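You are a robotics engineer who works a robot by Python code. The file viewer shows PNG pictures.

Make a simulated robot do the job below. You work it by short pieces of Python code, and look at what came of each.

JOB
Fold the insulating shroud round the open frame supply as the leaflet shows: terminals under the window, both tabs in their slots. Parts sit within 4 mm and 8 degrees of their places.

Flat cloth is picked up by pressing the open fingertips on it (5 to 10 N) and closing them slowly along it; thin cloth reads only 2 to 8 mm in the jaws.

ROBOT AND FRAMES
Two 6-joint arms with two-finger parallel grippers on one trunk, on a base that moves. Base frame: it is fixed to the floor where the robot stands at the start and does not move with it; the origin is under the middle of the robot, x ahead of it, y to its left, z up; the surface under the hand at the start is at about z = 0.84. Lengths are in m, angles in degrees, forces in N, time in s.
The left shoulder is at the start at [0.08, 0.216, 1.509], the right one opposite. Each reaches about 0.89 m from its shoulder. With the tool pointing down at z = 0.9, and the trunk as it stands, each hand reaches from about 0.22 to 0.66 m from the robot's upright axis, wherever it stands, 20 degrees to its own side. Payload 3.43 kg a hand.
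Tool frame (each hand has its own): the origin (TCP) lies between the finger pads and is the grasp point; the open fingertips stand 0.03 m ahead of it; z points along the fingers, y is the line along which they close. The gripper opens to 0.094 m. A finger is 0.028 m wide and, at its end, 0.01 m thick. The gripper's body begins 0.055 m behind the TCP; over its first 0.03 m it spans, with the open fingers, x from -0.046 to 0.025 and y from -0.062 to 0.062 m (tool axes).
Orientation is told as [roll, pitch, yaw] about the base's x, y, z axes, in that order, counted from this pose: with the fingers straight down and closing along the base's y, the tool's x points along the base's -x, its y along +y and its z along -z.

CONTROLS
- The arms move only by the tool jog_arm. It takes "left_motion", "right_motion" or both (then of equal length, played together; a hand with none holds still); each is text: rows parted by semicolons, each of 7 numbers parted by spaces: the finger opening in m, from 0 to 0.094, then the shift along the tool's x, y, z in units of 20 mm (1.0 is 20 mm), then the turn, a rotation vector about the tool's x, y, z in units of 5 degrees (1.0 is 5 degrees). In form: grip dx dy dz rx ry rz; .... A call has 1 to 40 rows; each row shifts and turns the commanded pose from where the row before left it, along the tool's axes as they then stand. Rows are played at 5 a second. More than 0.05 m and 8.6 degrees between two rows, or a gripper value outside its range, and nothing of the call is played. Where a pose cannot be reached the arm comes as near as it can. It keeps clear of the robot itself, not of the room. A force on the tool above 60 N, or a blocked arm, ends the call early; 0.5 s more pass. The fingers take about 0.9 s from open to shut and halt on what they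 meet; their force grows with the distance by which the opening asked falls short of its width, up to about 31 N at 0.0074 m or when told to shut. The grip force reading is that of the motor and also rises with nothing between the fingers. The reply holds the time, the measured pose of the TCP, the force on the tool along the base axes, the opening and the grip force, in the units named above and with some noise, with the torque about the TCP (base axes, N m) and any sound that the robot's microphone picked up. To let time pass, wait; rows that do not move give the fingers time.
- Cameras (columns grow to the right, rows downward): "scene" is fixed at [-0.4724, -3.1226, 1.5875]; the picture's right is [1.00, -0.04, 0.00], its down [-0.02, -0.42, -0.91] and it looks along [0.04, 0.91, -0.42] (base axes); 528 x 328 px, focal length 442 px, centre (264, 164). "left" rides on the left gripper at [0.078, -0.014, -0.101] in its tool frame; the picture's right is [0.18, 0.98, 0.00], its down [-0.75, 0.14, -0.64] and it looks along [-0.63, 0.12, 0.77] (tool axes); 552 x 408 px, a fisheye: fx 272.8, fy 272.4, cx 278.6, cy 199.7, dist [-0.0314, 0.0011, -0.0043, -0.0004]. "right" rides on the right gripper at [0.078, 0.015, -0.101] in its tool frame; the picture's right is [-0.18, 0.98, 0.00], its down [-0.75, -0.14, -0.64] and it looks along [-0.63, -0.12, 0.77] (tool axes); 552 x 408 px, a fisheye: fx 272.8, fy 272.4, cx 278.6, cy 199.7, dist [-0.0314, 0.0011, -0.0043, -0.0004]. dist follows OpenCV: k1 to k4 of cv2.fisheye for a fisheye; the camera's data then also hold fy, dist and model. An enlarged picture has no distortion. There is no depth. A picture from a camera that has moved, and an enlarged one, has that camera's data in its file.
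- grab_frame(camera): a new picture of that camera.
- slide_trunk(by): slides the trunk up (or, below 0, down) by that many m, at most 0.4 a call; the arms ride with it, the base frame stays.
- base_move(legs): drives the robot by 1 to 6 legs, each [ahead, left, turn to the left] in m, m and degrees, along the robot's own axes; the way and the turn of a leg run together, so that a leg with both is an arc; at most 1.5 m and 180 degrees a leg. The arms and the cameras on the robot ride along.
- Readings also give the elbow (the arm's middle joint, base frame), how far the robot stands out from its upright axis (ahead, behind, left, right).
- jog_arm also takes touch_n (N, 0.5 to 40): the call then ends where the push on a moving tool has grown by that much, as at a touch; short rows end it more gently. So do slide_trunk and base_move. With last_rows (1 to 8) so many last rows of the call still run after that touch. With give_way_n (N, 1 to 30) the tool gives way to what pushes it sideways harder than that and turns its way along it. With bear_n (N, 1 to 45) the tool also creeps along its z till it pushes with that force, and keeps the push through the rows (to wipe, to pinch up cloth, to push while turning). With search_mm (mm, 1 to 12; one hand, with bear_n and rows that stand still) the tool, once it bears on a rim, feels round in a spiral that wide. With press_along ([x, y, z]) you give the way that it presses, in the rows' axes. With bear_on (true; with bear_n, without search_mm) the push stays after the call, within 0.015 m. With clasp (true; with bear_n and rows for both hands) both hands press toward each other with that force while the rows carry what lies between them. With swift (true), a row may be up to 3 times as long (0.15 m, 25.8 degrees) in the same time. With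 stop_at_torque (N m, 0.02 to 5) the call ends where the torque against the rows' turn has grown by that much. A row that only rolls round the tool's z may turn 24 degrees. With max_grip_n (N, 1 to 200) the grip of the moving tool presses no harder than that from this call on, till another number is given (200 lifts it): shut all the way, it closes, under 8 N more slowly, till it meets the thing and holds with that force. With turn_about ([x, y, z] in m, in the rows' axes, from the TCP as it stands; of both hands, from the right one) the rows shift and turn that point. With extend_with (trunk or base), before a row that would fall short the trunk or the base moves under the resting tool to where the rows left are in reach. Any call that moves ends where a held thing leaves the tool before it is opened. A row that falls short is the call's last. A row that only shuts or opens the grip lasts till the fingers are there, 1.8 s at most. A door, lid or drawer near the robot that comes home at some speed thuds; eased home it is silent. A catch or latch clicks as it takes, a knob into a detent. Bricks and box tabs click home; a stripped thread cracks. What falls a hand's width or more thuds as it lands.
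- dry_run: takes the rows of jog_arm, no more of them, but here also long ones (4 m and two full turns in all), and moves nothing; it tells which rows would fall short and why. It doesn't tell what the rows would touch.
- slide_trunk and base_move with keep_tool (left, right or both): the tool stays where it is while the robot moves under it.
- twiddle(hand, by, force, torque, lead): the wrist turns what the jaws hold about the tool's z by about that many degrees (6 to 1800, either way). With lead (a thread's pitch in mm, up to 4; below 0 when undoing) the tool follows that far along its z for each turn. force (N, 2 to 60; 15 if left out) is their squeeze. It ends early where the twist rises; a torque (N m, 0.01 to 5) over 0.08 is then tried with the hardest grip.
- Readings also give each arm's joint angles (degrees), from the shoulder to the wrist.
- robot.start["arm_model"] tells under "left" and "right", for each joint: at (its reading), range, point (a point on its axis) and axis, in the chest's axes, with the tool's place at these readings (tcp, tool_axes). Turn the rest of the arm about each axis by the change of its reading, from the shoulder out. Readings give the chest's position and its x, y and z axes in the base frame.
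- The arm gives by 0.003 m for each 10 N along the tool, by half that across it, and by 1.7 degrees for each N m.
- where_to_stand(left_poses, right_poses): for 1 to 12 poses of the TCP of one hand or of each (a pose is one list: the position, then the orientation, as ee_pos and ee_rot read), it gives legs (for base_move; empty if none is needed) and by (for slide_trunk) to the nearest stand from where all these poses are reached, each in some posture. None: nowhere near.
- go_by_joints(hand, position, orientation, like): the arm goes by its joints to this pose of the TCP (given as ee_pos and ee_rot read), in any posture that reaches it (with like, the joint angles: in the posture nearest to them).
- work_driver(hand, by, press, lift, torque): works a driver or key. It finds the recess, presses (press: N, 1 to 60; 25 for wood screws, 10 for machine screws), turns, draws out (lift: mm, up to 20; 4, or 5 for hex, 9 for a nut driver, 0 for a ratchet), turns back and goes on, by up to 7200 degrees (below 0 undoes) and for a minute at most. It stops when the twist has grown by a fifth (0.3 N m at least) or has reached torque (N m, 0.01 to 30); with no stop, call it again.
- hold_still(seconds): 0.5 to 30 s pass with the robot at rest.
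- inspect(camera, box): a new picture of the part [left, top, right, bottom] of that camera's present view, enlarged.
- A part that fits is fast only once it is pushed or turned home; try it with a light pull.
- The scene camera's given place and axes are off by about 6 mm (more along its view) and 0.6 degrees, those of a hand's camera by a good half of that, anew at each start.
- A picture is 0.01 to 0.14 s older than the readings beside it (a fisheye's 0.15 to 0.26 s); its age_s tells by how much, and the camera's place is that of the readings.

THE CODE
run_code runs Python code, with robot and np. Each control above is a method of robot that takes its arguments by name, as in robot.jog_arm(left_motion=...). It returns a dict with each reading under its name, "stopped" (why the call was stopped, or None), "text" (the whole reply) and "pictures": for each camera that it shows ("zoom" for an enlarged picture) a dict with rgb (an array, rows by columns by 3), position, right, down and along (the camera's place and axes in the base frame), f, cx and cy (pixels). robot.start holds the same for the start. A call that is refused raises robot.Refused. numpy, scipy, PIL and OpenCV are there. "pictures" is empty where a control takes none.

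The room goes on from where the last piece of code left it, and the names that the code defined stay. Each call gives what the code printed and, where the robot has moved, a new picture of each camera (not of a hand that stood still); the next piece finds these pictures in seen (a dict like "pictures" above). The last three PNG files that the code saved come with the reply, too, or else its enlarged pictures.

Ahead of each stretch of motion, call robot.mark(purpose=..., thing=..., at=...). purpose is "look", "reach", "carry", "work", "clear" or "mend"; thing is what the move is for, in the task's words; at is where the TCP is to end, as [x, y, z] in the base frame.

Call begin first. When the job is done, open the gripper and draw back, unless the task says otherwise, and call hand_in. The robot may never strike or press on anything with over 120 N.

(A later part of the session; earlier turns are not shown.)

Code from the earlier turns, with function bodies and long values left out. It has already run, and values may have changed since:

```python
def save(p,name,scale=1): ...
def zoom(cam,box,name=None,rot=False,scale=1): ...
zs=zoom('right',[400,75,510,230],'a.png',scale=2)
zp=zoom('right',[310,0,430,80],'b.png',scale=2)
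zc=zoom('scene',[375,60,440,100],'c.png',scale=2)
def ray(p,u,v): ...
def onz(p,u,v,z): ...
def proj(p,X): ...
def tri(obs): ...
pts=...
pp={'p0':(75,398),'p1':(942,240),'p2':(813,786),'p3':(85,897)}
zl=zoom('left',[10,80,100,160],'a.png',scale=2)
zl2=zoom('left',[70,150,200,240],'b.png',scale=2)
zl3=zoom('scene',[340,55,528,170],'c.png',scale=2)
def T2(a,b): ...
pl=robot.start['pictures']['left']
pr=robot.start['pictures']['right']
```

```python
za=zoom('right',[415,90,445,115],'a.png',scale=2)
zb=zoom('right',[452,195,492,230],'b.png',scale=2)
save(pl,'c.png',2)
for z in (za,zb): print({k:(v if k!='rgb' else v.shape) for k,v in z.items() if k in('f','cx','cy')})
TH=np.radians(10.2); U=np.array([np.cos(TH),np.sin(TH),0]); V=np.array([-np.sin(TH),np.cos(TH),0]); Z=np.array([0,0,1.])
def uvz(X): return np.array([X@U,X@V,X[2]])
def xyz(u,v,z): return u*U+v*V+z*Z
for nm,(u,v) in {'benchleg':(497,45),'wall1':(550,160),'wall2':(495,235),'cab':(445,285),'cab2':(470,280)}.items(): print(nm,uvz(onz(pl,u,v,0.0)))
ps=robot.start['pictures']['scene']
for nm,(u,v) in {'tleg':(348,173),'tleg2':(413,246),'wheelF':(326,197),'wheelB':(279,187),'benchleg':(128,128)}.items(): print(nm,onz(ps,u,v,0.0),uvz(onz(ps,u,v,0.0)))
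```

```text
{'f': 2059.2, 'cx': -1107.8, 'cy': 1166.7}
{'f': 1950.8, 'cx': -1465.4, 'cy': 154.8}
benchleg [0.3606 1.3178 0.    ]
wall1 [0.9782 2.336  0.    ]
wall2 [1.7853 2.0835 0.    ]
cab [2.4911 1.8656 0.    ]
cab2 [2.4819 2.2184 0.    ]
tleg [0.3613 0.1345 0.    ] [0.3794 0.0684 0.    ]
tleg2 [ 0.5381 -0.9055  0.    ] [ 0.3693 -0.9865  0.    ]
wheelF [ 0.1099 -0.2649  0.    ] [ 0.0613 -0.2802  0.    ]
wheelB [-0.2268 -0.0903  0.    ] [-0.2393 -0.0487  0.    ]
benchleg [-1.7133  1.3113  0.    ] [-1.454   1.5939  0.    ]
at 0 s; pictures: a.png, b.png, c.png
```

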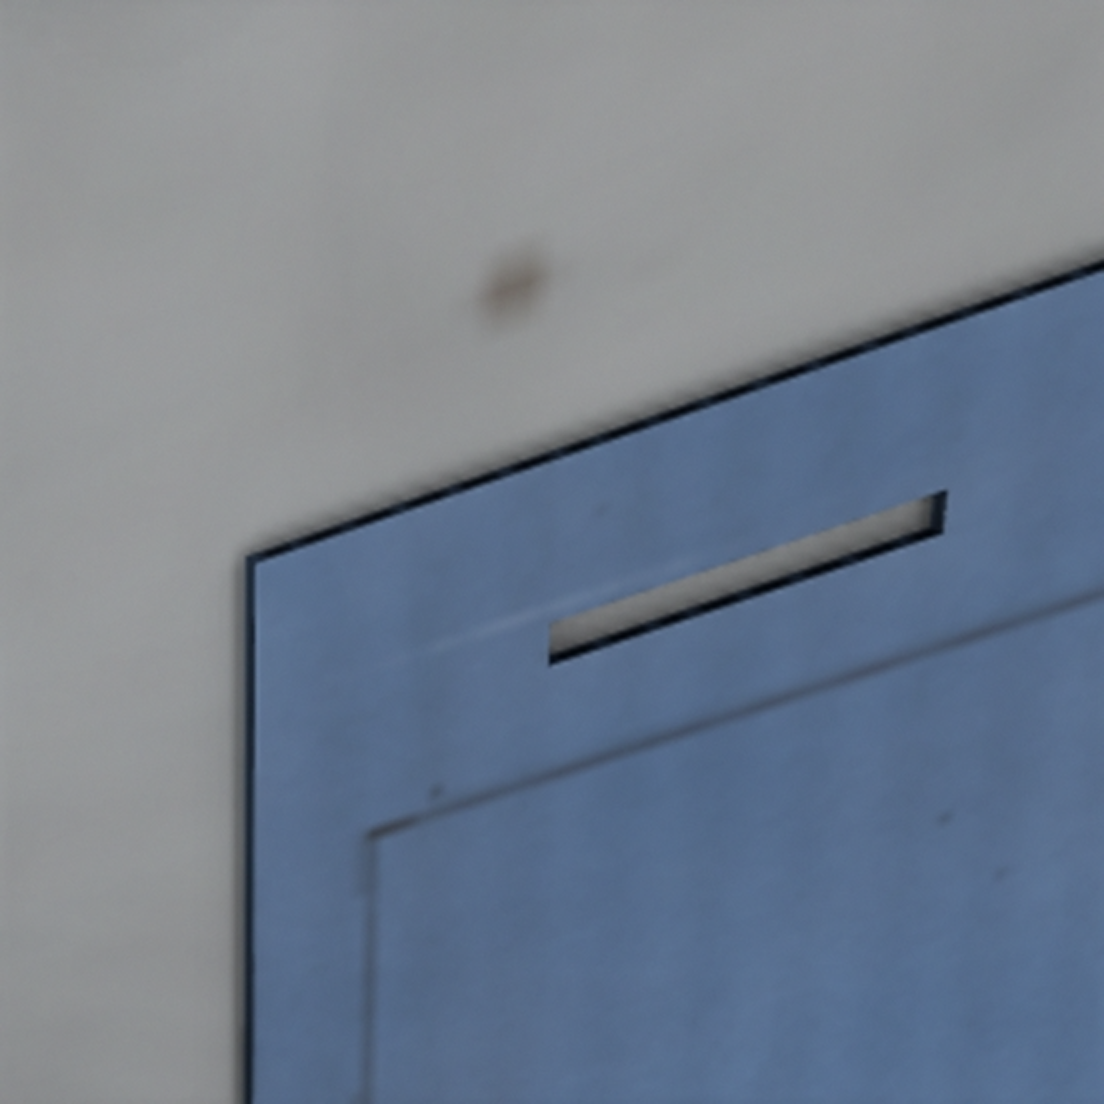

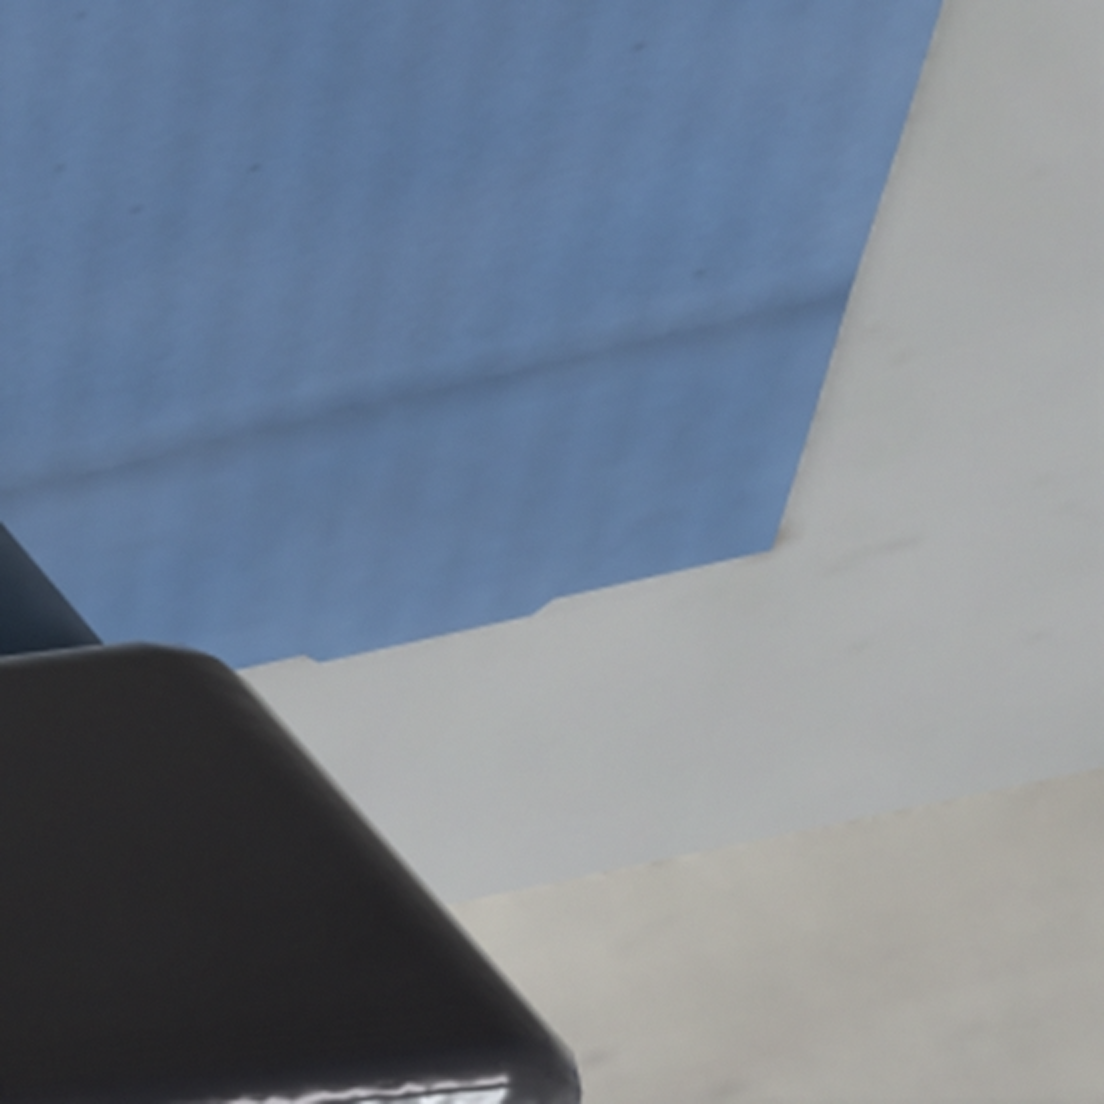

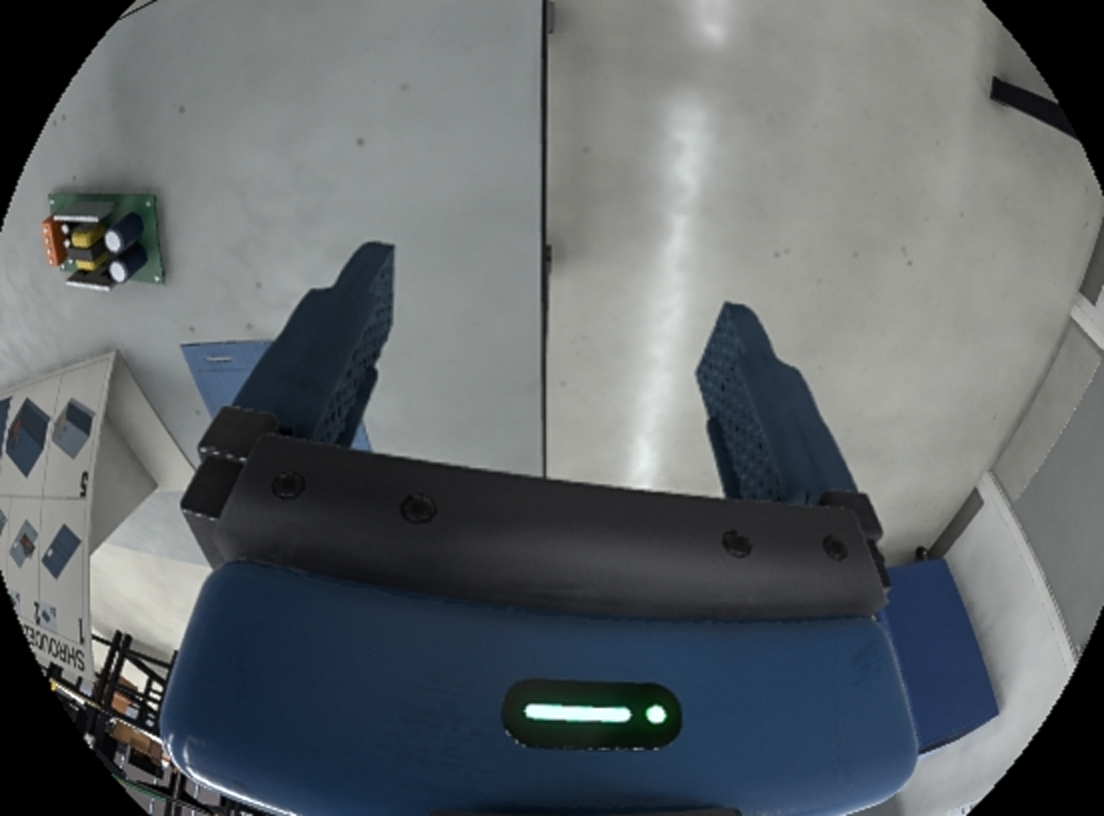

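```python
ZT=0.839
a=onz(za,253/2,563/2,ZT); 
for t in (0.001,0.0015,0.002,0.0025): print(t,proj(za,a-[0,0,t])*2)
b=onz(za,942/2,533/2,ZT)
for t in (0.001,0.0015,0.002,0.0025): print(t,proj(za,b-[0,0,t])*2)
for q in [(253,563),(550,626),(550,665),(947,490),(942,533),(371,835)]: print(q,uvz(onz(za,q[0]/2,q[1]/2,ZT)))
for q in [(775,548),(556,598),(535,613),(322,661),(303,655),(848,294)]: print(q,uvz(onz(zb,q[0]/2,q[1]/2,ZT)))
from scipy.spatial.transform import Rotation as Rot, Slerp
from scipy.optimize import least_squares
AM=robot.start['arm_model']
R0=np.diag([-1.,1,-1])
def rpy2R(r): return Rot.from_euler('xyz',r,degrees=True).as_matrix()@R0
def R2rpy(R): return Rot.from_matrix(R@R0.T).as_euler('xyz',degrees=True)
def fk(h,q,pts=False):
    m=AM[h]; R=np.eye(3); t=np.zeros(3); P=[]
    for i in range(7):
        ax=np.array(m['axis'][i]); p=np.array(m['point'][i]); P.append(R@p+t)
        if np.linalg.norm(ax)<.5: continue
        Ri=Rot.from_rotvec(ax/np.linalg.norm(ax)*np.radians(q[i]-m['at'][i])).as_matrix()
        t=R@(p-Ri@p)+t; R=R@Ri
    out=(R@np.array(m['tcp'])+t, R@np.array(m['tool_axes']).T)
    return out+(P,) if pts else out
IDX=[0,1,3,4,5,6]
def ik(h,p,R,q0,chest,head):
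    C=Rot.from_euler('z',head,degrees=True).as_matrix()
    pc=C.T@(np.array(p)-chest); Rc=C.T@R
    def f(x):
        q=np.zeros(7); q[IDX]=x; a,b=fk(h,q)
        return np.r_[(a-pc),0.2*Rot.from_matrix(b@Rc.T).as_rotvec()]
    s=least_squares(f,np.array(q0,float)[IDX],method='lm'); q=np.zeros(7); q[IDX]=s.x
    return q,np.linalg.norm(s.fun)
def margin(h,q):
    r=np.array(AM[h]['range']); return min(np.minimum(q-r[:,0],r[:,1]-q)[IDX])
def side_pose(a1,a2,a3,u1=0.766,v=0.232,z1=0.838,sgn=1,d=0.021,L1=0.046,L2=0.102):
    e=lambda a: np.cos(np.radians(a))*U+np.sin(np.radians(a))*Z
    p=xyz(u1,v,z1)+L1*e(a1)+L2*e(a1+a2)+d*e(a1+a2+a3)
    x=-sgn*e(a1+a2+a3); z=-V; return p,np.c_[x,np.cross(z,x),z]
path=[(a,0,0) for a in (0,30,60,90)]+[(90,a,0) for a in (30,60,90)]+[(90,90,a) for a in (30,60,90)]
np.set_printoptions(precision=3,suppress=True,linewidth=150)
for (su,sv,hd,cz) in [(0.45,0.62,-50,1.35),(0.42,0.58,0,1.3),(0.42,0.6,-25,1.3),(0.55,0.68,-70,1.35)]:
    print('stance',su,sv,hd,cz); q=np.array([0,10,0,70,30,30,0.])
    for an in path:
        p,R=side_pose(*an); q,e=ik('left',p,R,q,xyz(su,sv,cz),hd+10.2); print(an,q.round(0),round(e,4))
```

```text
0.001 [247.6304 559.1466]
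0.0015 [244.9237 557.3122]
0.002 [242.223  555.4819]
0.0025 [239.5283 553.6556]
0.001 [935.0024 529.225 ]
0.0015 [931.5217 527.4152]
0.002 [928.0487 525.6094]
0.0025 [924.5834 523.8076]
(253, 563) [ 0.6478 -0.1123  0.839 ]
(550, 626) [ 0.6623 -0.0887  0.839 ]
(550, 665) [ 0.6658 -0.0886  0.839 ]
(947, 490) [ 0.6621 -0.0583  0.839 ]
(942, 533) [ 0.6657 -0.0584  0.839 ]
(371, 835) [ 0.676  -0.1026  0.839 ]
(775, 548) [0.9597 0.0508 0.839 ]
(556, 598) [0.9599 0.0263 0.839 ]
(535, 613) [0.962  0.0243 0.839 ]
(322, 661) [ 0.9621 -0.0001  0.839 ]
(303, 655) [ 0.96   -0.0026  0.839 ]
(848, 294) [0.9146 0.0501 0.839 ]
stance 0.45 0.62 -50 1.35
(0, 0, 0) [  6.  10.   0.  57. 111. -50. -31.] 0.0
(30, 0, 0) [  3.   1.   0.  83.  96. -44. -38.] 0.0
(60, 0, 0) [ -5.  -6.   0. 102.  81. -36. -49.] 0.0
(90, 0, 0) [-19. -12.   0. 112.  66. -23. -64.] 0.0
(90, 30, 0) [-32. -15.   0. 111.  51. -11. -81.] 0.0
(90, 60, 0) [ -42.  -15.    0.  103.   47.    2. -107.] 0.0
(90, 90, 0) [ -45.  -12.    0.   90. -157.  -13.   68.] 0.0
(90, 90, 30) [ -45.  -12.    0.   87. -162.  -15.   43.] 0.0
(90, 90, 60) [ -43.  -11.    0.   86. -170.  -16.   20.] 0.0
(90, 90, 90) [ -41.  -11.    0.   85. -178.  -16.   -2.] 0.0
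stance 0.42 0.58 0 1.3
(0, 0, 0) [-41.  45.   0.  12. 114. -50. -39.] 0.0343
(30, 0, 0) [-41.  62.   0. -15. 121. -61. -81.] 0.0
(60, 0, 0) [ -46.   80.    0.  -48.  131.  -68. -126.] 0.0
(90, 0, 0) [ -53.   87.    0.  -65.  141.  -73. -167.] 0.0
(90, 30, 0) [ -60.   85.    0.  -70.  149.  -77. -202.] 0.0
(90, 60, 0) [ -66.   78.    0.  -66.  156.  -79. -235.] 0.0
(90, 90, 0) [ -68.   68.    0.  -55.  158.  -78. -265.] 0.0
(90, 90, 30) [ -68.   67.    0.  -53.  157.  -77. -295.] 0.0
(90, 90, 60) [ -67.   65.    0.  -50.  156.  -76. -324.] 0.0
(90, 90, 90) [ -65.   65.    0.  -49.  155.  -76. -353.] 0.0
stance 0.42 0.6 -25 1.3
(0, 0, 0) [-18.  28.   0.  39. 110. -51. -30.] 0.0
(30, 0, 0) [-20.  18.   0.  71.  91. -45. -32.] 0.0
(60, 0, 0) [-26.  11.   0.  92.  75. -41. -40.] 0.0
(90, 0, 0) [-36.   4.   0. 105.  60. -34. -56.] 0.0
(90, 30, 0) [-45.  -1.   0. 107.  53. -26. -80.] 0.0
(90, 60, 0) [ -52.   -4.    0.  102.   58.  -16. -117.] 0.0
(90, 90, 0) [ -55.   -4.    0.   91.  105.  -11. -195.] 0.0
(90, 90, 30) [ -54.   -3.    0.   88.  113.  -12. -234.] 0.0
(90, 90, 60) [ -53.   -3.    0.   86.  116.  -14. -267.] 0.0
(90, 90, 90) [ -51.   -2.    0.   85.  115.  -15. -296.] 0.0
stance 0.55 0.68 -70 1.35
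(0, 0, 0) [ 13.  -5.   0.  74. 119. -38. -35.] 0.0
(30, 0, 0) [  9. -12.   0.  97.  99. -29. -41.] 0.0
(60, 0, 0) [ -4. -17.   0. 112.  73. -17. -42.] 0.0
(90, 0, 0) [-23. -18.   0. 117. -20. -10.  20.] 0.0
(90, 30, 0) [-37. -16.   0. 113. -70. -18.  39.] 0.0
(90, 60, 0) [-46. -13.   0. 102. -92. -27.  33.] 0.0
(90, 90, 0) [ -50.  -10.    0.   88. -110.  -32.   24.] 0.0
(90, 90, 30) [ -49.   -9.    0.   85. -114.  -32.   -3.] 0.0
(90, 90, 60) [ -48.   -9.    0.   84. -117.  -31.  -29.] 0.0
(90, 90, 90) [ -46.  -10.    0.   84. -120.  -30.  -56.] 0.0
at 0 s; pictures: none, as the robot has not moved
```

```python
zq=zoom('scene',[245,110,375,205],'a.png',scale=2)
zr=zoom('left',[60,0,300,60],'b.png',scale=2)
zt=zoom('scene',[270,0,430,70],'c.png',scale=2)
for q in [(555,0),(620,190),(700,320),(790,410),(870,450)]: print(onz(zl,q[0]/2,q[1]/2,0.25))
```

```text
[ 0.067 -0.277  0.25 ]
[ 0.14  -0.264  0.25 ]
[ 0.195 -0.222  0.25 ]
[ 0.232 -0.156  0.25 ]
[ 0.242 -0.084  0.25 ]
at 0 s; pictures: a.png, b.png, c.png
```

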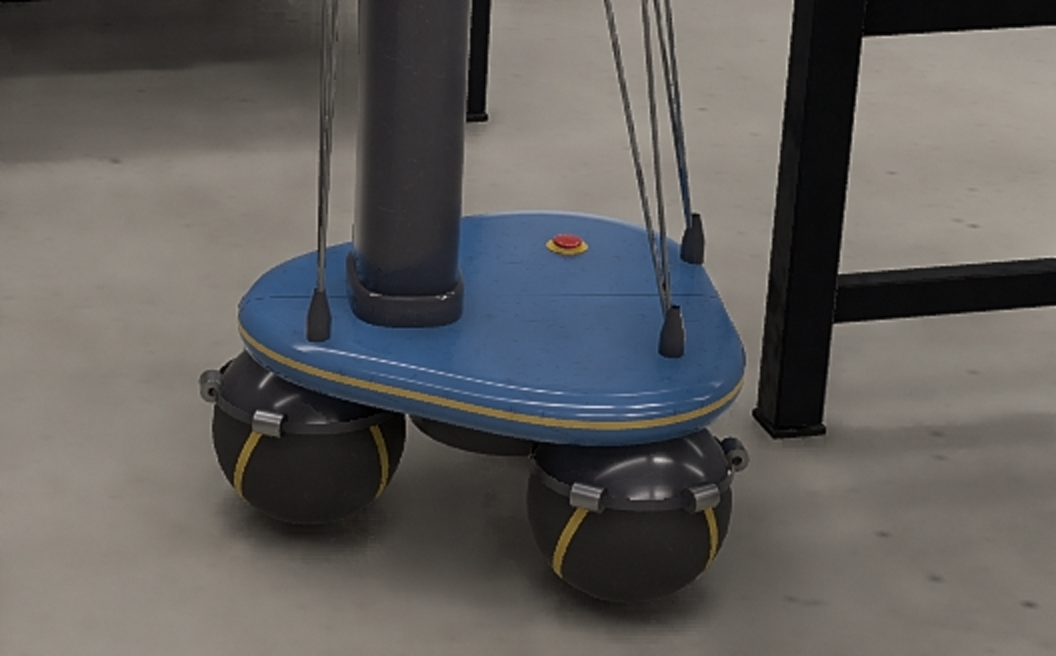

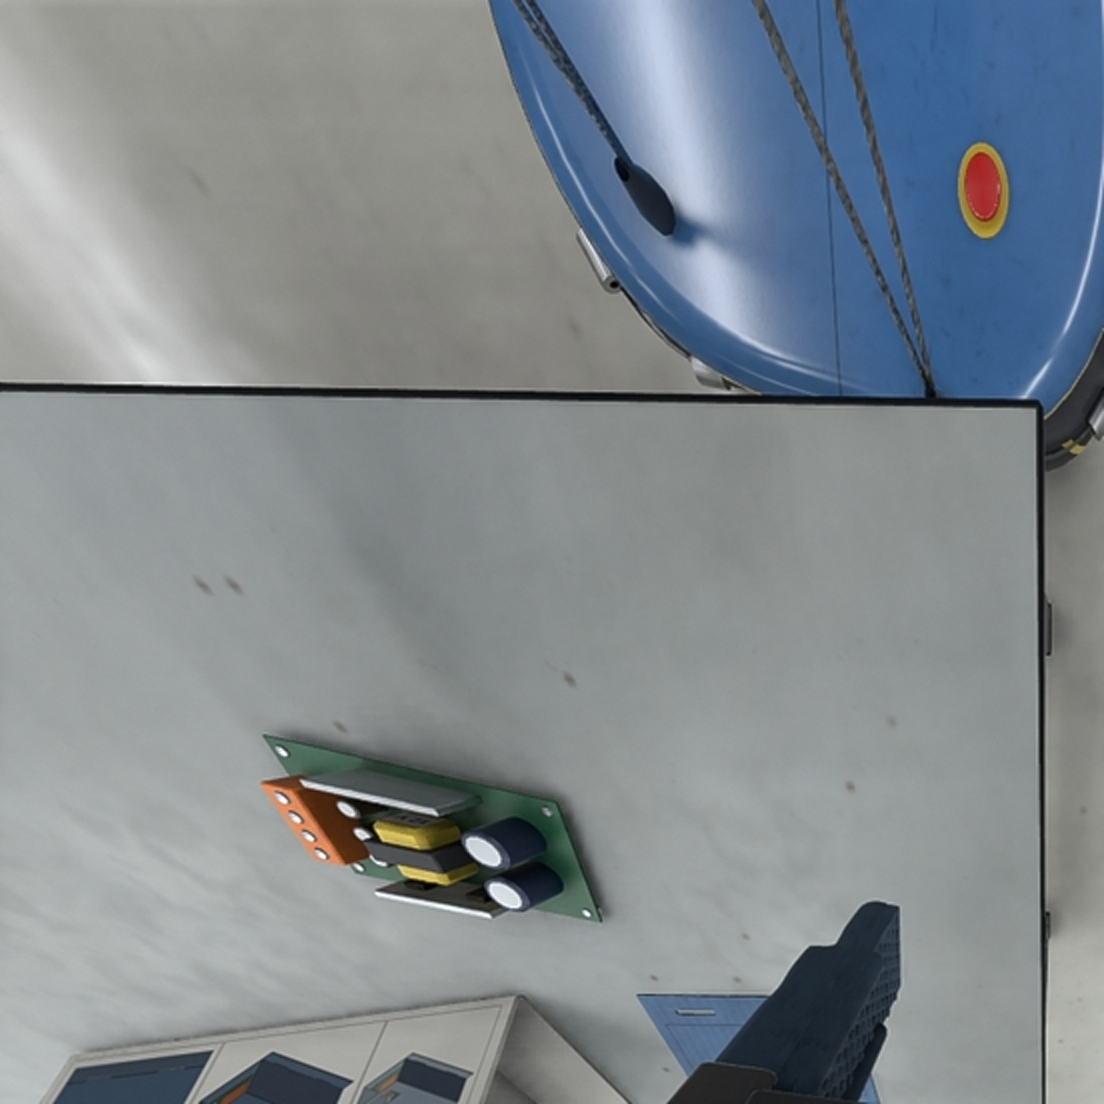

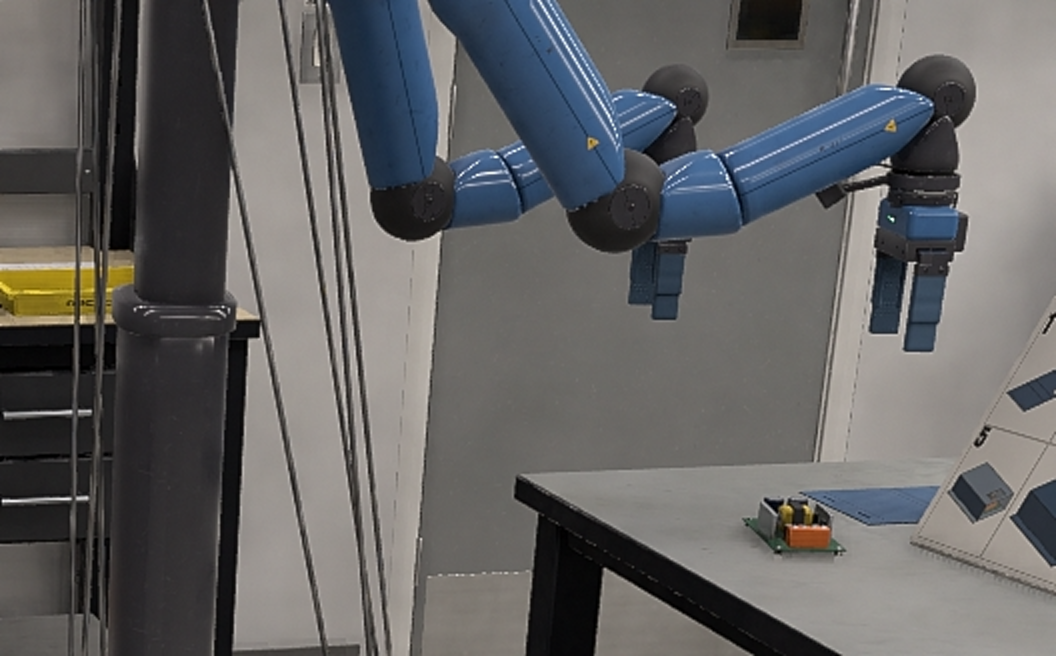

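```python
zg=zoom('scene',[385,18,435,56],'a.png',scale=2)
print('corner',uvz(onz(zr,1037/2,408/2,0.838)),uvz(onz(zr,1041/2,1100/2,0.838)),uvz(onz(zr,0,392/2,0.838)))
# analytic IK
def rz(a): return Rot.from_euler('z',a,degrees=True).as_matrix()
GE={}
for h in ('left','right'):
    p,R,P=fk(h,np.zeros(7),True); print(h,p,R,np.array(P))
```

```text
corner [0.363 0.196 0.838] [0.751 0.193 0.838] [ 0.363 -0.209  0.838]
left [ 0.08   0.216 -0.885] [[-1.  0.  0.]
 [ 0.  1.  0.]
 [-0.  0. -1.]] [[ 0.08   0.216  0.102]
 [ 0.08   0.216  0.   ]
 [ 0.08   0.216 -0.109]
 [ 0.117  0.216 -0.362]
 [ 0.08   0.216 -0.464]
 [ 0.08   0.216 -0.68 ]
 [ 0.08   0.216 -0.75 ]]
right [ 0.08  -0.216 -0.885] [[-1.  0.  0.]
 [-0.  1. -0.]
 [-0. -0. -1.]] [[ 0.08  -0.216  0.102]
 [ 0.08  -0.216  0.   ]
 [ 0.08  -0.216 -0.108]
 [ 0.117 -0.216 -0.362]
 [ 0.08  -0.216 -0.464]
 [ 0.08  -0.216 -0.68 ]
 [ 0.08  -0.216 -0.75 ]]
at 0 s; pictures: a.png
```

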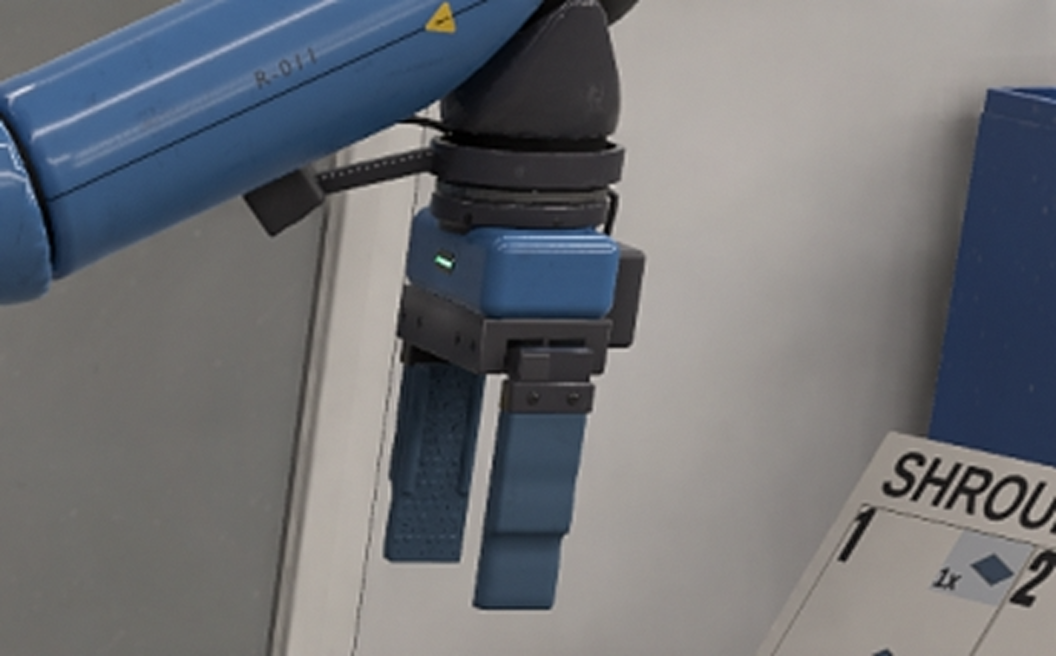

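```python
def Ry(a): a=np.radians(a); return np.array([[np.cos(a),0,np.sin(a)],[0,1,0],[-np.sin(a),0,np.cos(a)]])
def Rz(a): a=np.radians(a); return np.array([[np.cos(a),-np.sin(a),0],[np.sin(a),np.cos(a),0],[0,0,1]])
def wrap(a): return (a+180)%360-180
LA=np.hypot(0.0373,0.362); AA=np.degrees(np.arctan2(0.0373,0.362)); LB=np.hypot(0.0373,0.3175); AB=-np.degrees(np.arctan2(0.0373,0.3175))
def aik(h,p,R,chest,head,br=-1):
    s=1 if h=='left' else -1; C=Rz(head); pc=C.T@(p-chest); Rc=C.T@R
    w=pc-0.205*Rc[:,2]-np.array([0.0796,s*0.2156,0]); q1=np.degrees(np.arctan2(w[1],w[0])); r=np.hypot(w[0],w[1]); D=np.hypot(r,w[2])
    c=(D*D-LA*LA-LB*LB)/(2*LA*LB)
    if abs(c)>1: return None
    g=np.degrees(np.arccos(c)); a=np.degrees(np.arctan2(r,-w[2])-np.arctan2(LB*np.sin(np.radians(g)),LA+LB*c))
    q2=a-AA; q4=g+AA-AB
    M=(Rz(q1)@Ry(-(q2+q4))).T@Rc@R0.T
    b=np.degrees(np.arccos(np.clip(M[2,2],-1,1))); q5=np.degrees(np.arctan2(M[1,2],M[0,2])); q7=np.degrees(np.arctan2(M[2,1],-M[2,0])); q6=-b
    if br>0: q5+=180;q7+=180;q6=b
    return np.array([s*q1,q2,0,q4,wrap(s*q5),q6,wrap(s*q7)])
print(aik('left',np.array(robot.start['left_ee_pos']),rpy2R([0,0,0]),np.array([0,0,1.508]),0),aik('right',np.array(robot.start['right_ee_pos']),rpy2R([0,0,0]),np.array([0,0,1.508]),0))
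pathf=[(a,0,0) for a in range(0,91,15)]+[(90,a,0) for a in range(15,91,15)]+[(90,90,a) for a in range(15,106,15)]
res=[]
for sgn in (1,-1):
  PS=[side_pose(*an,sgn=sgn) for an in pathf]
  for br in (-1,1):
    best=[]
    for su in np.arange(0.25,0.8,0.05):
     for sv in (0.54,0.6,0.66,0.72):
      for hd in range(-80,1,10):
       for cz in (1.2,1.25,1.3,1.35,1.4,1.45):
        ch=xyz(su,sv,cz)
        rq=[aik('right',xyz(*t),rpy2R([0,0,y]),ch,hd+10.2) for t,y in [((0.80,0.0,0.868),-79.8),((0.715,0.14,0.88),-79.8),((0.715,0.14,0.94),-79.8)]]
        if any(q is None for q in rq): continue
        if min(margin('right',q) for q in rq)<3 or min(q[3] for q in rq)<40: continue
        Q=[aik('left',p,R,ch,hd+10.2,br) for p,R in PS]
        if any(q is None for q in Q): continue
        Q=np.array(Q); m=min(margin('left',q) for q in Q); jump=np.abs(np.diff(Q,axis=0)).max()
        if jump>45: continue
        sc=min(m,np.abs(Q[:,5]).min(),Q[:,3].min()-20)
        best.append((round(sc),round(su,2),sv,hd,cz,round(jump)))
    best.sort(reverse=True); print(sgn,br,len(best),best[:12]); print('  near:',sorted([b for b in best if b[0]>=15],key=lambda b:b[1]+b[2])[:10])
```

```text
[  10.811    8.829    0.     106.06     0.    -114.889  -10.811] [  -2.409   28.851    0.      85.752    0.    -114.603    2.409]
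1 -1 0 []
  near: []
1 1 0 []
  near: []
-1 -1 0 []
  near: []
-1 1 0 []
  near: []
at 0 s; pictures: none, as the robot has not moved
```

```python
ch=xyz(0.45,0.6,1.3); hd=-25
for t,y in [((0.80,0.0,0.868),-79.8),((0.715,0.14,0.88),-79.8),((0.715,0.14,0.94),-79.8)]:
    q=aik('right',xyz(*t),rpy2R([0,0,y]),ch,hd+10.2); print(q,margin('right',q))
for an in pathf:
    p,R=side_pose(*an,sgn=-1); q=aik('left',p,R,ch,hd+10.2,-1); print(an,q,margin('left',q))
```

```text
[  20.154   29.583    0.      79.654    0.    -109.238   44.846] 5.762491676348219
[  14.122    6.619    0.     116.11     0.    -122.73    50.878] -7.729759562783315
[  14.122   11.758    0.     121.811    0.    -133.569   50.878] -18.568719804234973
(0, 0, 0) [-20.267  21.934   0.     48.768 108.448 -47.896 153.548] 18.45214627862117
(15, 0, 0) [-20.785  17.558   0.     63.838  98.741 -44.874 152.759] 19.24128570499596
(30, 0, 0) [-22.355  14.002   0.     76.363  89.604 -42.646 150.538] 21.462140550840843
(45, 0, 0) [-25.027  10.747   0.     87.064  80.791 -40.603 147.053] 24.94664005035463
(60, 0, 0) [-28.851   7.592   0.     95.982  72.189 -38.285 142.259] 29.740768721025006
(75, 0, 0) [-33.826   4.474   0.    102.904  63.726 -35.26  136.156] 35.84410338115583
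(90, 0, 0) [-39.811   1.459   0.    107.511  55.35  -31.155 128.926] 39.4893209743517
(90, 15, 0) [-44.58   -0.591   0.    109.054  49.613 -27.262 118.741] 37.94556808836276
(90, 30, 0) [-49.307  -2.385   0.    108.767  44.89  -22.535 107.383] 38.23325851885443
(90, 45, 0) [-53.552  -3.749   0.    106.67   42.166 -17.198  94.134] 40.33025568294339
(90, 60, 0) [-56.9    -4.547   0.    102.918  44.352 -11.628  76.241] 44.0823837007127
(90, 75, 0) [-59.035  -4.703   0.     97.759  62.975  -6.699  42.184] 47.9649102330235
(90, 90, 0) [-59.767  -4.193   0.     91.488 117.262  -5.889 -27.386] 46.73780059648254
(90, 90, 15) [-59.642  -4.032   0.     90.333 124.528  -6.508 -49.701] 39.47179464947749
(90, 90, 30) [-59.276  -3.846   0.     89.215 128.85   -7.358 -69.081] 35.15032758728478
(90, 90, 45) [-58.693  -3.647   0.     88.211 130.602  -8.319 -85.901] 33.39826887469593
(90, 90, 60) [ -57.936   -3.449    0.      87.391  130.42    -9.295 -100.794] 33.579826801759964
(90, 90, 75) [ -57.058   -3.267    0.      86.814  128.855  -10.22  -114.304] 35.144656776008105
(90, 90, 90) [ -56.12    -3.114    0.      86.52   126.311  -11.044 -126.824] 37.688752696900906
(90, 90, 105) [ -55.186   -3.       0.      86.532  123.073  -11.736 -138.629] 33.370867353790686
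at 0 s; pictures: none, as the robot has not moved
```

```python
RT=[((0.80,0.0,0.868),-79.8),((0.80,0.17,0.868),-79.8),((0.715,0.14,0.88),-79.8),((0.715,0.14,0.93),-79.8)]
RT=[(xyz(*t),rpy2R([0,0,y])) for t,y in RT]
def rok(su,sv,hd):
    out=[]
    for cz in (1.3,1.34,1.38,1.42,1.46,1.5):
        rq=[aik('right',p,R,xyz(su,sv,cz),hd+10.2) for p,R in RT]
        if any(q is None for q in rq): continue
        if min(margin('right',q) for q in rq)<1 or min(q[3] for q in rq)<35: continue
        out.append(cz)
    return out
ST=[(round(su,2),sv,hd) for su in np.arange(0.25,0.85,0.05) for sv in (0.52,0.56,0.6,0.66,0.72) for hd in range(-90,11,10)]
ST={s:rok(*s) for s in ST}; ST={s:v for s,v in ST.items() if v}; print(len(ST))
for sgn in (1,-1):
  PS=[side_pose(*an,sgn=sgn) for an in pathf]
  for br in (-1,1):
    best=[]
    for (su,sv,hd),czs in ST.items():
       for cz in (1.1,1.15,1.2,1.25,1.3,1.34,1.38,1.42,1.46):
        ch=xyz(su,sv,cz)
        Q=[aik('left',p,R,ch,hd+10.2,br) for p,R in PS]
        if any(q is None for q in Q): continue
        Q=np.array(Q); m=min(margin('left',q) for q in Q); jump=np.abs(np.diff(Q,axis=0)).max()
        if jump>50: continue
        sc=min(m,np.abs(Q[:,5]).min(),Q[:,3].min()-20)
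        best.append((round(sc),float(su),sv,hd,cz,round(jump),(czs[0],czs[-1])))
    best.sort(reverse=True); print(sgn,br,len(best),best[:8]); print('  same cz:',[b for b in best if b[6][0]<=b[4]<=b[6][1]][:10])
```

```text
331
1 -1 797 [(25, 0.75, 0.72, -50, 1.1, 17, (1.42, 1.46)), (24, 0.7, 0.72, -40, 1.1, 16, (1.42, 1.46)), (23, 0.6, 0.66, -40, 1.2, 17, (1.42, 1.46)), (22, 0.8, 0.72, -60, 1.15, 26, (1.42, 1.42)), (22, 0.7, 0.72, -50, 1.1, 16, (1.42, 1.42)), (21, 0.8, 0.72, -50, 1.1, 20, (1.42, 1.46)), (21, 0.8, 0.72, -60, 1.1, 21, (1.42, 1.42)), (21, 0.65, 0.66, -30, 1.15, 16, (1.42, 1.5))]
  same cz: []
1 1 138 [(18, 0.4, 0.52, -30, 1.34, 33, (1.42, 1.46)), (16, 0.45, 0.52, -10, 1.3, 36, (1.42, 1.5)), (16, 0.4, 0.52, -20, 1.3, 31, (1.42, 1.5)), (16, 0.35, 0.52, -30, 1.3, 27, (1.42, 1.42)), (15, 0.5, 0.56, 10, 1.25, 30, (1.42, 1.5)), (15, 0.45, 0.56, 0, 1.25, 29, (1.42, 1.5)), (15, 0.4, 0.56, -10, 1.25, 28, (1.42, 1.5)), (15, 0.4, 0.52, -40, 1.38, 34, (1.42, 1.42))]
  same cz: [(4, 0.4, 0.56, -40, 1.38, 36, (1.38, 1.38))]
-1 -1 193 [(18, 0.4, 0.52, -30, 1.34, 33, (1.42, 1.46)), (16, 0.45, 0.52, -10, 1.3, 36, (1.42, 1.5)), (16, 0.4, 0.52, -20, 1.3, 31, (1.42, 1.5)), (16, 0.35, 0.52, -30, 1.3, 27, (1.42, 1.42)), (15, 0.5, 0.56, 10, 1.25, 30, (1.42, 1.5)), (15, 0.45, 0.56, 0, 1.25, 29, (1.42, 1.5)), (15, 0.4, 0.56, -10, 1.25, 28, (1.42, 1.5)), (15, 0.4, 0.52, -40, 1.38, 34, (1.42, 1.42))]
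  same cz: [(4, 0.4, 0.56, -40, 1.38, 36, (1.38, 1.38))]
-1 1 154 [(18, 0.8, 0.72, -60, 1.15, 26, (1.42, 1.42)), (16, 0.8, 0.72, -60, 1.2, 33, (1.42, 1.42)), (16, 0.8, 0.66, -50, 1.2, 33, (1.42, 1.5)), (16, 0.8, 0.66, -50, 1.15, 25, (1.42, 1.5)), (16, 0.8, 0.66, -60, 1.15, 26, (1.42, 1.5)), (14, 0.8, 0.72, -50, 1.2, 35, (1.42, 1.46)), (14, 0.8, 0.72, -50, 1.15, 25, (1.42, 1.46)), (13, 0.8, 0.72, -60, 1.1, 21, (1.42, 1.42))]
  same cz: []
at 0 s; pictures: none, as the robot has not moved
```

```python
PS=[side_pose(*an,sgn=1) for an in pathf]
best=[]
for (su,sv,hd),czs in ST.items():
   for cz in (1.1,1.15,1.2,1.25,1.3,1.34):
    Q=[aik('left',p,R,xyz(su,sv,cz),hd+10.2,-1) for p,R in PS]
    if any(q is None for q in Q): continue
    Q=np.array(Q); m=min(margin('left',q) for q in Q); jump=np.abs(np.diff(Q,axis=0)).max()
    if jump>35: continue
    sc=min(m,np.abs(Q[:,5]).min(),Q[:,3].min()-20)
    if sc>8: best.append((round(sc),float(su),sv,hd,cz,round(jump),(czs[0],czs[-1])))
print(sorted(best,key=lambda b:b[1]+b[2])[:25])
for (su,sv,hd,cz,br) in [(0.6,0.66,-40,1.2,-1),(0.4,0.52,-25,1.3,1)]:
  print()
  for an,(p,R) in list(zip(pathf,PS))[::2]:
    print(an,aik('left',p,R,xyz(su,sv,cz),hd+10.2,br).round(0))
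```

```text
[(9, 0.5, 0.52, -40, 1.25, 22, (1.42, 1.5)), (10, 0.5, 0.56, -50, 1.25, 21, (1.42, 1.42)), (13, 0.5, 0.56, -50, 1.3, 33, (1.42, 1.42)), (11, 0.5, 0.56, -40, 1.3, 31, (1.42, 1.5)), (8, 0.55, 0.52, -40, 1.25, 25, (1.42, 1.5)), (16, 0.55, 0.52, -40, 1.3, 34, (1.42, 1.5)), (13, 0.55, 0.52, -30, 1.25, 18, (1.42, 1.5)), (16, 0.55, 0.52, -30, 1.3, 27, (1.42, 1.5)), (10, 0.55, 0.52, -20, 1.3, 30, (1.42, 1.5)), (9, 0.5, 0.6, -40, 1.3, 30, (1.42, 1.46)), (9, 0.55, 0.56, -50, 1.25, 27, (1.42, 1.5)), (14, 0.55, 0.56, -40, 1.25, 21, (1.42, 1.5)), (18, 0.55, 0.56, -40, 1.3, 28, (1.42, 1.5)), (13, 0.55, 0.56, -30, 1.2, 18, (1.42, 1.5)), (12, 0.55, 0.56, -30, 1.25, 17, (1.42, 1.5)), (14, 0.55, 0.56, -30, 1.3, 23, (1.42, 1.5)), (8, 0.55, 0.56, -20, 1.3, 31, (1.42, 1.5)), (9, 0.6, 0.52, -40, 1.25, 28, (1.42, 1.5)), (13, 0.6, 0.52, -30, 1.25, 24, (1.42, 1.5)), (10, 0.6, 0.52, -20, 1.2, 17, (1.42, 1.5)), (15, 0.6, 0.52, -20, 1.25, 19, (1.42, 1.5)), (15, 0.6, 0.52, -20, 1.3, 26, (1.42, 1.5)), (12, 0.6, 0.52, -10, 1.2, 18, (1.38, 1.5)), (10, 0.6, 0.52, -10, 1.25, 18, (1.38, 1.5)), (11, 0.6, 0.52, -10, 1.3, 24, (1.38, 1.5))]

(0, 0, 0) [-28.   1.   0.  96.  74. -23.  17.]
(30, 0, 0) [-31.   1.   0. 110.  42. -28.  22.]
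(60, 0, 0) [-41.   3.   0. 121.  15. -34.  17.]
(90, 0, 0) [-56.   4.   0. 123.  -9. -38.   7.]
(90, 30, 0) [-66.   5.   0. 120. -27. -37.  -8.]
(90, 60, 0) [-73.   4.   0. 112. -44. -34. -21.]
(90, 90, 0) [-75.   3.   0. 102. -62. -29. -32.]
(90, 90, 30) [-75.   2.   0. 100. -64. -27. -59.]
(90, 90, 60) [-73.   2.   0. 100. -65. -26. -87.]
(90, 90, 90) [ -72.    1.    0.  100.  -65.  -24. -118.]

(0, 0, 0) [ -8.  19.   0.  53. -79.  58. 159.]
(30, 0, 0) [-10.  11.   0.  80. -91.  55. 152.]
(60, 0, 0) [ -15.    4.    0.  101. -102.   51.  139.]
(90, 0, 0) [ -25.   -5.    0.  114. -112.   43.  119.]
(90, 30, 0) [ -35.  -11.    0.  117. -116.   34.   90.]
(90, 60, 0) [ -44.  -15.    0.  112. -109.   23.   50.]
(90, 90, 0) [-47. -15.   0. 101. -79.  18. -11.]
(90, 90, 30) [-46. -14.   0.  99. -75.  19. -46.]
(90, 90, 60) [-45. -14.   0.  97. -73.  21. -79.]
(90, 90, 90) [ -43.  -13.    0.   96.  -73.   23. -108.]
at 0 s; pictures: none, as the robot has not moved
```

```python
def reach_ok(h,T,su,sv,hd):
    out=[]
    for cz in (1.3,1.34,1.38,1.42,1.46,1.5):
        rq=[aik(h,xyz(*t),rpy2R([0,0,hd+10.2]),xyz(su,sv,cz),hd+10.2) for t in T]
        if any(q is None for q in rq): continue
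        if min(margin(h,q) for q in rq)<1 or min(q[3] for q in rq)<35: continue
        out.append(cz)
    return (out[0],out[-1]) if out else None
DR=[(0.80,0.0,0.868),(0.80,0.17,0.868)]; PLc=[(0.715,0.14,0.88),(0.715,0.14,0.92)]; PK=[(0.53,-0.16,0.88),(0.53,-0.16,0.93)]
for br in (-1,1):
  best=[]
  for su in np.arange(0.3,0.75,0.025):
   for sv in (0.56,0.58,0.62):
    for hd in range(-80,1,5):
     for cz in (1.2,1.24,1.28,1.32,1.36):
      ch=xyz(su,sv,cz); q=aik('left',*PS[12],ch,hd+10.2,br)
      if q is None or q[0]<-55 or abs(q[5])<12: continue
      Q=[aik('left',p,R,ch,hd+10.2,br) for p,R in PS[::2]]
      if any(q is None for q in Q): continue
      Q=np.array(Q); m=min(margin('left',q) for q in Q); jump=np.abs(np.diff(Q,axis=0)).max()
      if jump>80: continue
      sc=min(m+8,np.abs(Q[:,5]).min(),Q[:,3].min()-20)
      if sc>11: best.append((round(sc),round(float(su),3),sv,hd,cz,round(jump),round(Q[:,0].min())))
  best.sort(reverse=True); n=0
  for b in best:
    pl_=reach_ok('right',PLc,*b[1:4])
    if pl_:
        print(br,b,'place',pl_,'Rdrag',reach_ok('right',DR,*b[1:4]),'Ldrag',reach_ok('left',DR,*b[1:4]),'pick',reach_ok('right',PK,*b[1:4])); n+=1
    if n>13: break
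```

```text
-1 (20, 0.525, 0.62, -65, 1.28, 49, -54) place (1.38, 1.5) Rdrag None Ldrag None pick None
-1 (19, 0.525, 0.62, -70, 1.28, 56, -52) place (1.38, 1.5) Rdrag None Ldrag None pick None
-1 (18, 0.5, 0.62, -65, 1.28, 50, -48) place (1.38, 1.5) Rdrag None Ldrag None pick None
-1 (17, 0.55, 0.62, -75, 1.28, 77, -55) place (1.38, 1.5) Rdrag None Ldrag (1.34, 1.34) pick None
-1 (17, 0.525, 0.62, -75, 1.28, 65, -49) place (1.34, 1.5) Rdrag None Ldrag (1.34, 1.34) pick None
-1 (17, 0.5, 0.62, -70, 1.28, 59, -46) place (1.34, 1.5) Rdrag None Ldrag None pick None
-1 (17, 0.5, 0.58, -60, 1.28, 58, -55) place (1.38, 1.5) Rdrag (1.3, 1.34) Ldrag None pick (1.3, 1.38)
-1 (16, 0.525, 0.62, -65, 1.24, 42, -54) place (1.38, 1.5) Rdrag None Ldrag None pick None
-1 (16, 0.525, 0.62, -80, 1.28, 78, -47) place (1.34, 1.46) Rdrag None Ldrag (1.34, 1.38) pick None
-1 (16, 0.5, 0.62, -55, 1.2, 33, -53) place (1.38, 1.5) Rdrag (1.3, 1.34) Ldrag None pick (1.3, 1.34)
-1 (16, 0.5, 0.62, -60, 1.28, 44, -51) place (1.38, 1.5) Rdrag (1.3, 1.3) Ldrag None pick (1.3, 1.3)
-1 (16, 0.5, 0.62, -60, 1.24, 33, -51) place (1.38, 1.5) Rdrag (1.3, 1.3) Ldrag None pick (1.3, 1.3)
-1 (16, 0.5, 0.62, -65, 1.24, 37, -48) place (1.38, 1.5) Rdrag None Ldrag None pick None
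-1 (16, 0.5, 0.62, -75, 1.28, 69, -43) place (1.34, 1.46) Rdrag None Ldrag (1.34, 1.34) pick None
1 (29, 0.35, 0.58, -70, 1.36, 54, 4) place (1.3, 1.34) Rdrag None Ldrag None pick None
1 (29, 0.35, 0.56, -65, 1.36, 54, -1) place (1.3, 1.38) Rdrag None Ldrag None pick None
1 (28, 0.35, 0.58, -75, 1.36, 51, 13) place (1.3, 1.3) Rdrag None Ldrag (1.34, 1.34) pick None
1 (28, 0.35, 0.56, -70, 1.36, 52, 7) place (1.3, 1.34) Rdrag None Ldrag (1.34, 1.34) pick None
1 (27, 0.35, 0.58, -65, 1.36, 56, -3) place (1.3, 1.38) Rdrag None Ldrag None pick None
1 (27, 0.35, 0.56, -60, 1.36, 55, -8) place (1.3, 1.42) Rdrag None Ldrag None pick (1.3, 1.3)
1 (27, 0.35, 0.56, -75, 1.36, 49, 17) place (1.3, 1.3) Rdrag None Ldrag (1.34, 1.38) pick None
1 (26, 0.375, 0.58, -75, 1.36, 57, 3) place (1.3, 1.34) Rdrag None Ldrag (1.34, 1.38) pick None
1 (26, 0.375, 0.58, -80, 1.36, 54, 12) place (1.3, 1.3) Rdrag None Ldrag (1.34, 1.38) pick None
1 (26, 0.375, 0.56, -70, 1.36, 58, -3) place (1.3, 1.38) Rdrag None Ldrag (1.34, 1.38) pick None
1 (25, 0.375, 0.56, -75, 1.36, 55, 6) place (1.3, 1.38) Rdrag None Ldrag (1.34, 1.42) pick None
1 (25, 0.375, 0.56, -80, 1.36, 52, 17) place (1.3, 1.34) Rdrag None Ldrag (1.34, 1.42) pick None
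1 (25, 0.325, 0.56, -50, 1.32, 53, -13) place (1.3, 1.46) Rdrag None Ldrag None pick (1.3, 1.34)
1 (25, 0.325, 0.56, -70, 1.36, 48, 16) place (1.3, 1.3) Rdrag None Ldrag (1.34, 1.34) pick None
at 0 s; pictures: none, as the robot has not moved
```

```python
def tiltpose(yaw,tilt): return Rz(yaw)@Ry(-tilt)@R0
for (su,sv,hd,cz) in [(0.39,0.565,-55,1.35),(0.38,0.56,-50,1.35)]:
    ch=xyz(su,sv,cz); H=hd+10.2; print(su,sv,hd,cz)
    for nm,t,y in [('pick',(0.531,-0.16,0.88),-92.8),('lift',(0.531,-0.16,0.92),-92.8),('pre',(0.715,0.14,0.91),-79.8),('place',(0.715,0.14,0.88),-79.8),('roof',(0.67,0.13,0.93),-79.8)]:
        print(nm,aik('right',xyz(*t),rpy2R([0,0,y]),ch,H))
    for t in [(0.8,0.03,0.90),(0.8,0.03,0.87),(0.8,0.19,0.87),(0.8,0.2,0.92)]:
        print('drag',aik('left',xyz(*t),tiltpose(-79.8,25),ch,H))
    for an,(p,R) in list(zip(pathf,PS))[::2]:
        print(an,aik('left',p,R,ch,H,1).round(0))
```

```text
0.39 0.565 -55 1.35
pick [  8.104  45.32    0.     44.737   0.    -90.057  39.896]
lift [  8.104  44.796   0.     52.909   0.    -97.705  39.896]
pre [ -27.621   27.674    0.      81.356    0.    -109.03    62.621]
place [ -27.621   26.792    0.      77.336    0.    -104.128   62.621]
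roof [ -24.081   23.125    0.      92.42     0.    -115.546   59.081]
drag [-14.675  31.653   0.     69.419   8.645 -77.592 -20.429]
drag [-14.675  31.476   0.     64.337   8.859 -72.394 -21.257]
drag [ -6.573   6.897   0.    100.747  11.643 -85.442 -27.07 ]
drag [ -5.866   7.671   0.    109.074  11.911 -94.485 -25.855]
(0, 0, 0) [ 25.  10.   0.  57. -77.  63. 153.]
(30, 0, 0) [ 23.   1.   0.  84. -87.  58. 144.]
(60, 0, 0) [ 17.  -9.   0. 105. -95.  52. 128.]
(90, 0, 0) [   5.  -18.    0.  117. -101.   40.  104.]
(90, 30, 0) [ -9. -24.   0. 118. -99.  27.  70.]
(90, 60, 0) [-21. -25.   0. 111. -73.  15.  13.]
(90, 90, 0) [-26. -23.   0.  98. -32.  18. -59.]
(90, 90, 30) [-25. -22.   0.  96. -32.  20. -90.]
(90, 90, 60) [ -23.  -22.    0.   94.  -35.   22. -117.]
(90, 90, 90) [ -19.  -21.    0.   93.  -41.   24. -141.]
0.38 0.56 -50 1.35
pick [ 13.016  40.783   0.     53.182   0.    -93.964  39.984]
lift [  13.016   40.909    0.      60.125    0.    -101.034   39.984]
pre [ -23.851   25.513    0.      84.873    0.    -110.386   63.851]
place [ -23.851   24.535    0.      80.95     0.    -105.485   63.851]
roof [ -20.3     21.034    0.      95.695    0.    -116.73    60.3  ]
drag [-18.647  35.342   0.     63.062   9.162 -75.113 -21.883]
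drag [-18.647  35.457   0.     57.481   9.442 -69.719 -22.81 ]
drag [-10.567  10.016   0.     96.735  12.037 -84.765 -28.199]
drag [ -9.873  10.675   0.    105.128  12.273 -93.751 -26.927]
(0, 0, 0) [ 19.  14.   0.  51. -76.  63. 151.]
(30, 0, 0) [ 18.   4.   0.  80. -86.  58. 143.]
(60, 0, 0) [ 12.  -5.   0. 102. -95.  52. 128.]
(90, 0, 0) [   0.  -15.    0.  114. -101.   41.  105.]
(90, 30, 0) [ -12.  -20.    0.  116. -100.   29.   71.]
(90, 60, 0) [-23. -23.   0. 109. -79.  18.  19.]
(90, 90, 0) [-27. -21.   0.  96. -43.  19. -48.]
(90, 90, 30) [-26. -20.   0.  94. -42.  21. -80.]
(90, 90, 60) [ -24.  -19.    0.   92.  -44.   23. -109.]
(90, 90, 90) [ -21.  -19.    0.   91.  -48.   25. -135.]
at 0 s; pictures: none, as the robot has not moved
```

```python
def leg(p0,h0,p1,h1):
    d=np.r_[np.array(p1)-np.array(p0),0]; t=h1-h0
    s=np.sinc(np.radians(t)/2/np.pi); b=Rz(-(h0+t/2))@d/s
    return [round(float(b[0]),4),round(float(b[1]),4),round(float(t),2)]
legs=[leg((0,0),-10.2,(-0.01,0.36),-10.2),leg((-0.01,0.36),-10.2,(0.38,0.565),-50)]
print(legs)
endR=xyz(0.38,0.565,0)+Rz(-39.8)@np.array([0.59,-0.194,1.102])
robot.mark(purpose='reach',thing='insulating shroud and open frame supply',at=endR.round(3).tolist())
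r=robot.base_move(legs=legs); print(r['text']); last=r
```

```text
[[-0.0736, 0.3525, 0.0], [0.2394, 0.3806, -39.8]]
t: 5.1
left_ee_pos: [0.8212, 0.5587, 1.0487]
left_ee_rot: [-0.1, 0.2, -38.8]
left_wrist_force: [-0.3, -0.1, -0.6]
left_moment: [0.01, 0.02, 0.0]
left_gripper_width: 0.0937
left_grip_force: 0.1
left_joint angles: [10.9, 9.0, 0.0, 105.8, 0.0, -114.8, -11.0]
left_elbow: [0.5445, 0.697, 1.1557]
right_ee_pos: [0.611, 0.1054, 1.0997]
right_ee_rot: [-0.1, 0.1, -38.8]
right_wrist_force: [0.3, 0.2, 0.3]
right_moment: [0.01, 0.02, 0.01]
right_gripper_width: 0.094
right_grip_force: 0.1
right_joint angles: [-2.4, 28.6, 0.0, 85.9, 0.0, -114.6, 2.4]
right_elbow: [0.3635, 0.2843, 1.2076]
trunk travel left (down, up): [-0.84, 0.0]
robot x, y, heading: [0.2691, 0.6254, -38.4]
stands out: [0.638, 0.401, 0.371, 0.361]
chest position: [0.273, 0.6235, 1.5076]
chest axes: [[0.7808, -0.6247, -0.0018], [0.6247, 0.7808, -0.0019], [0.0026, 0.0003, 1.0]]
at 5 s; pictures: scene, right, left
```

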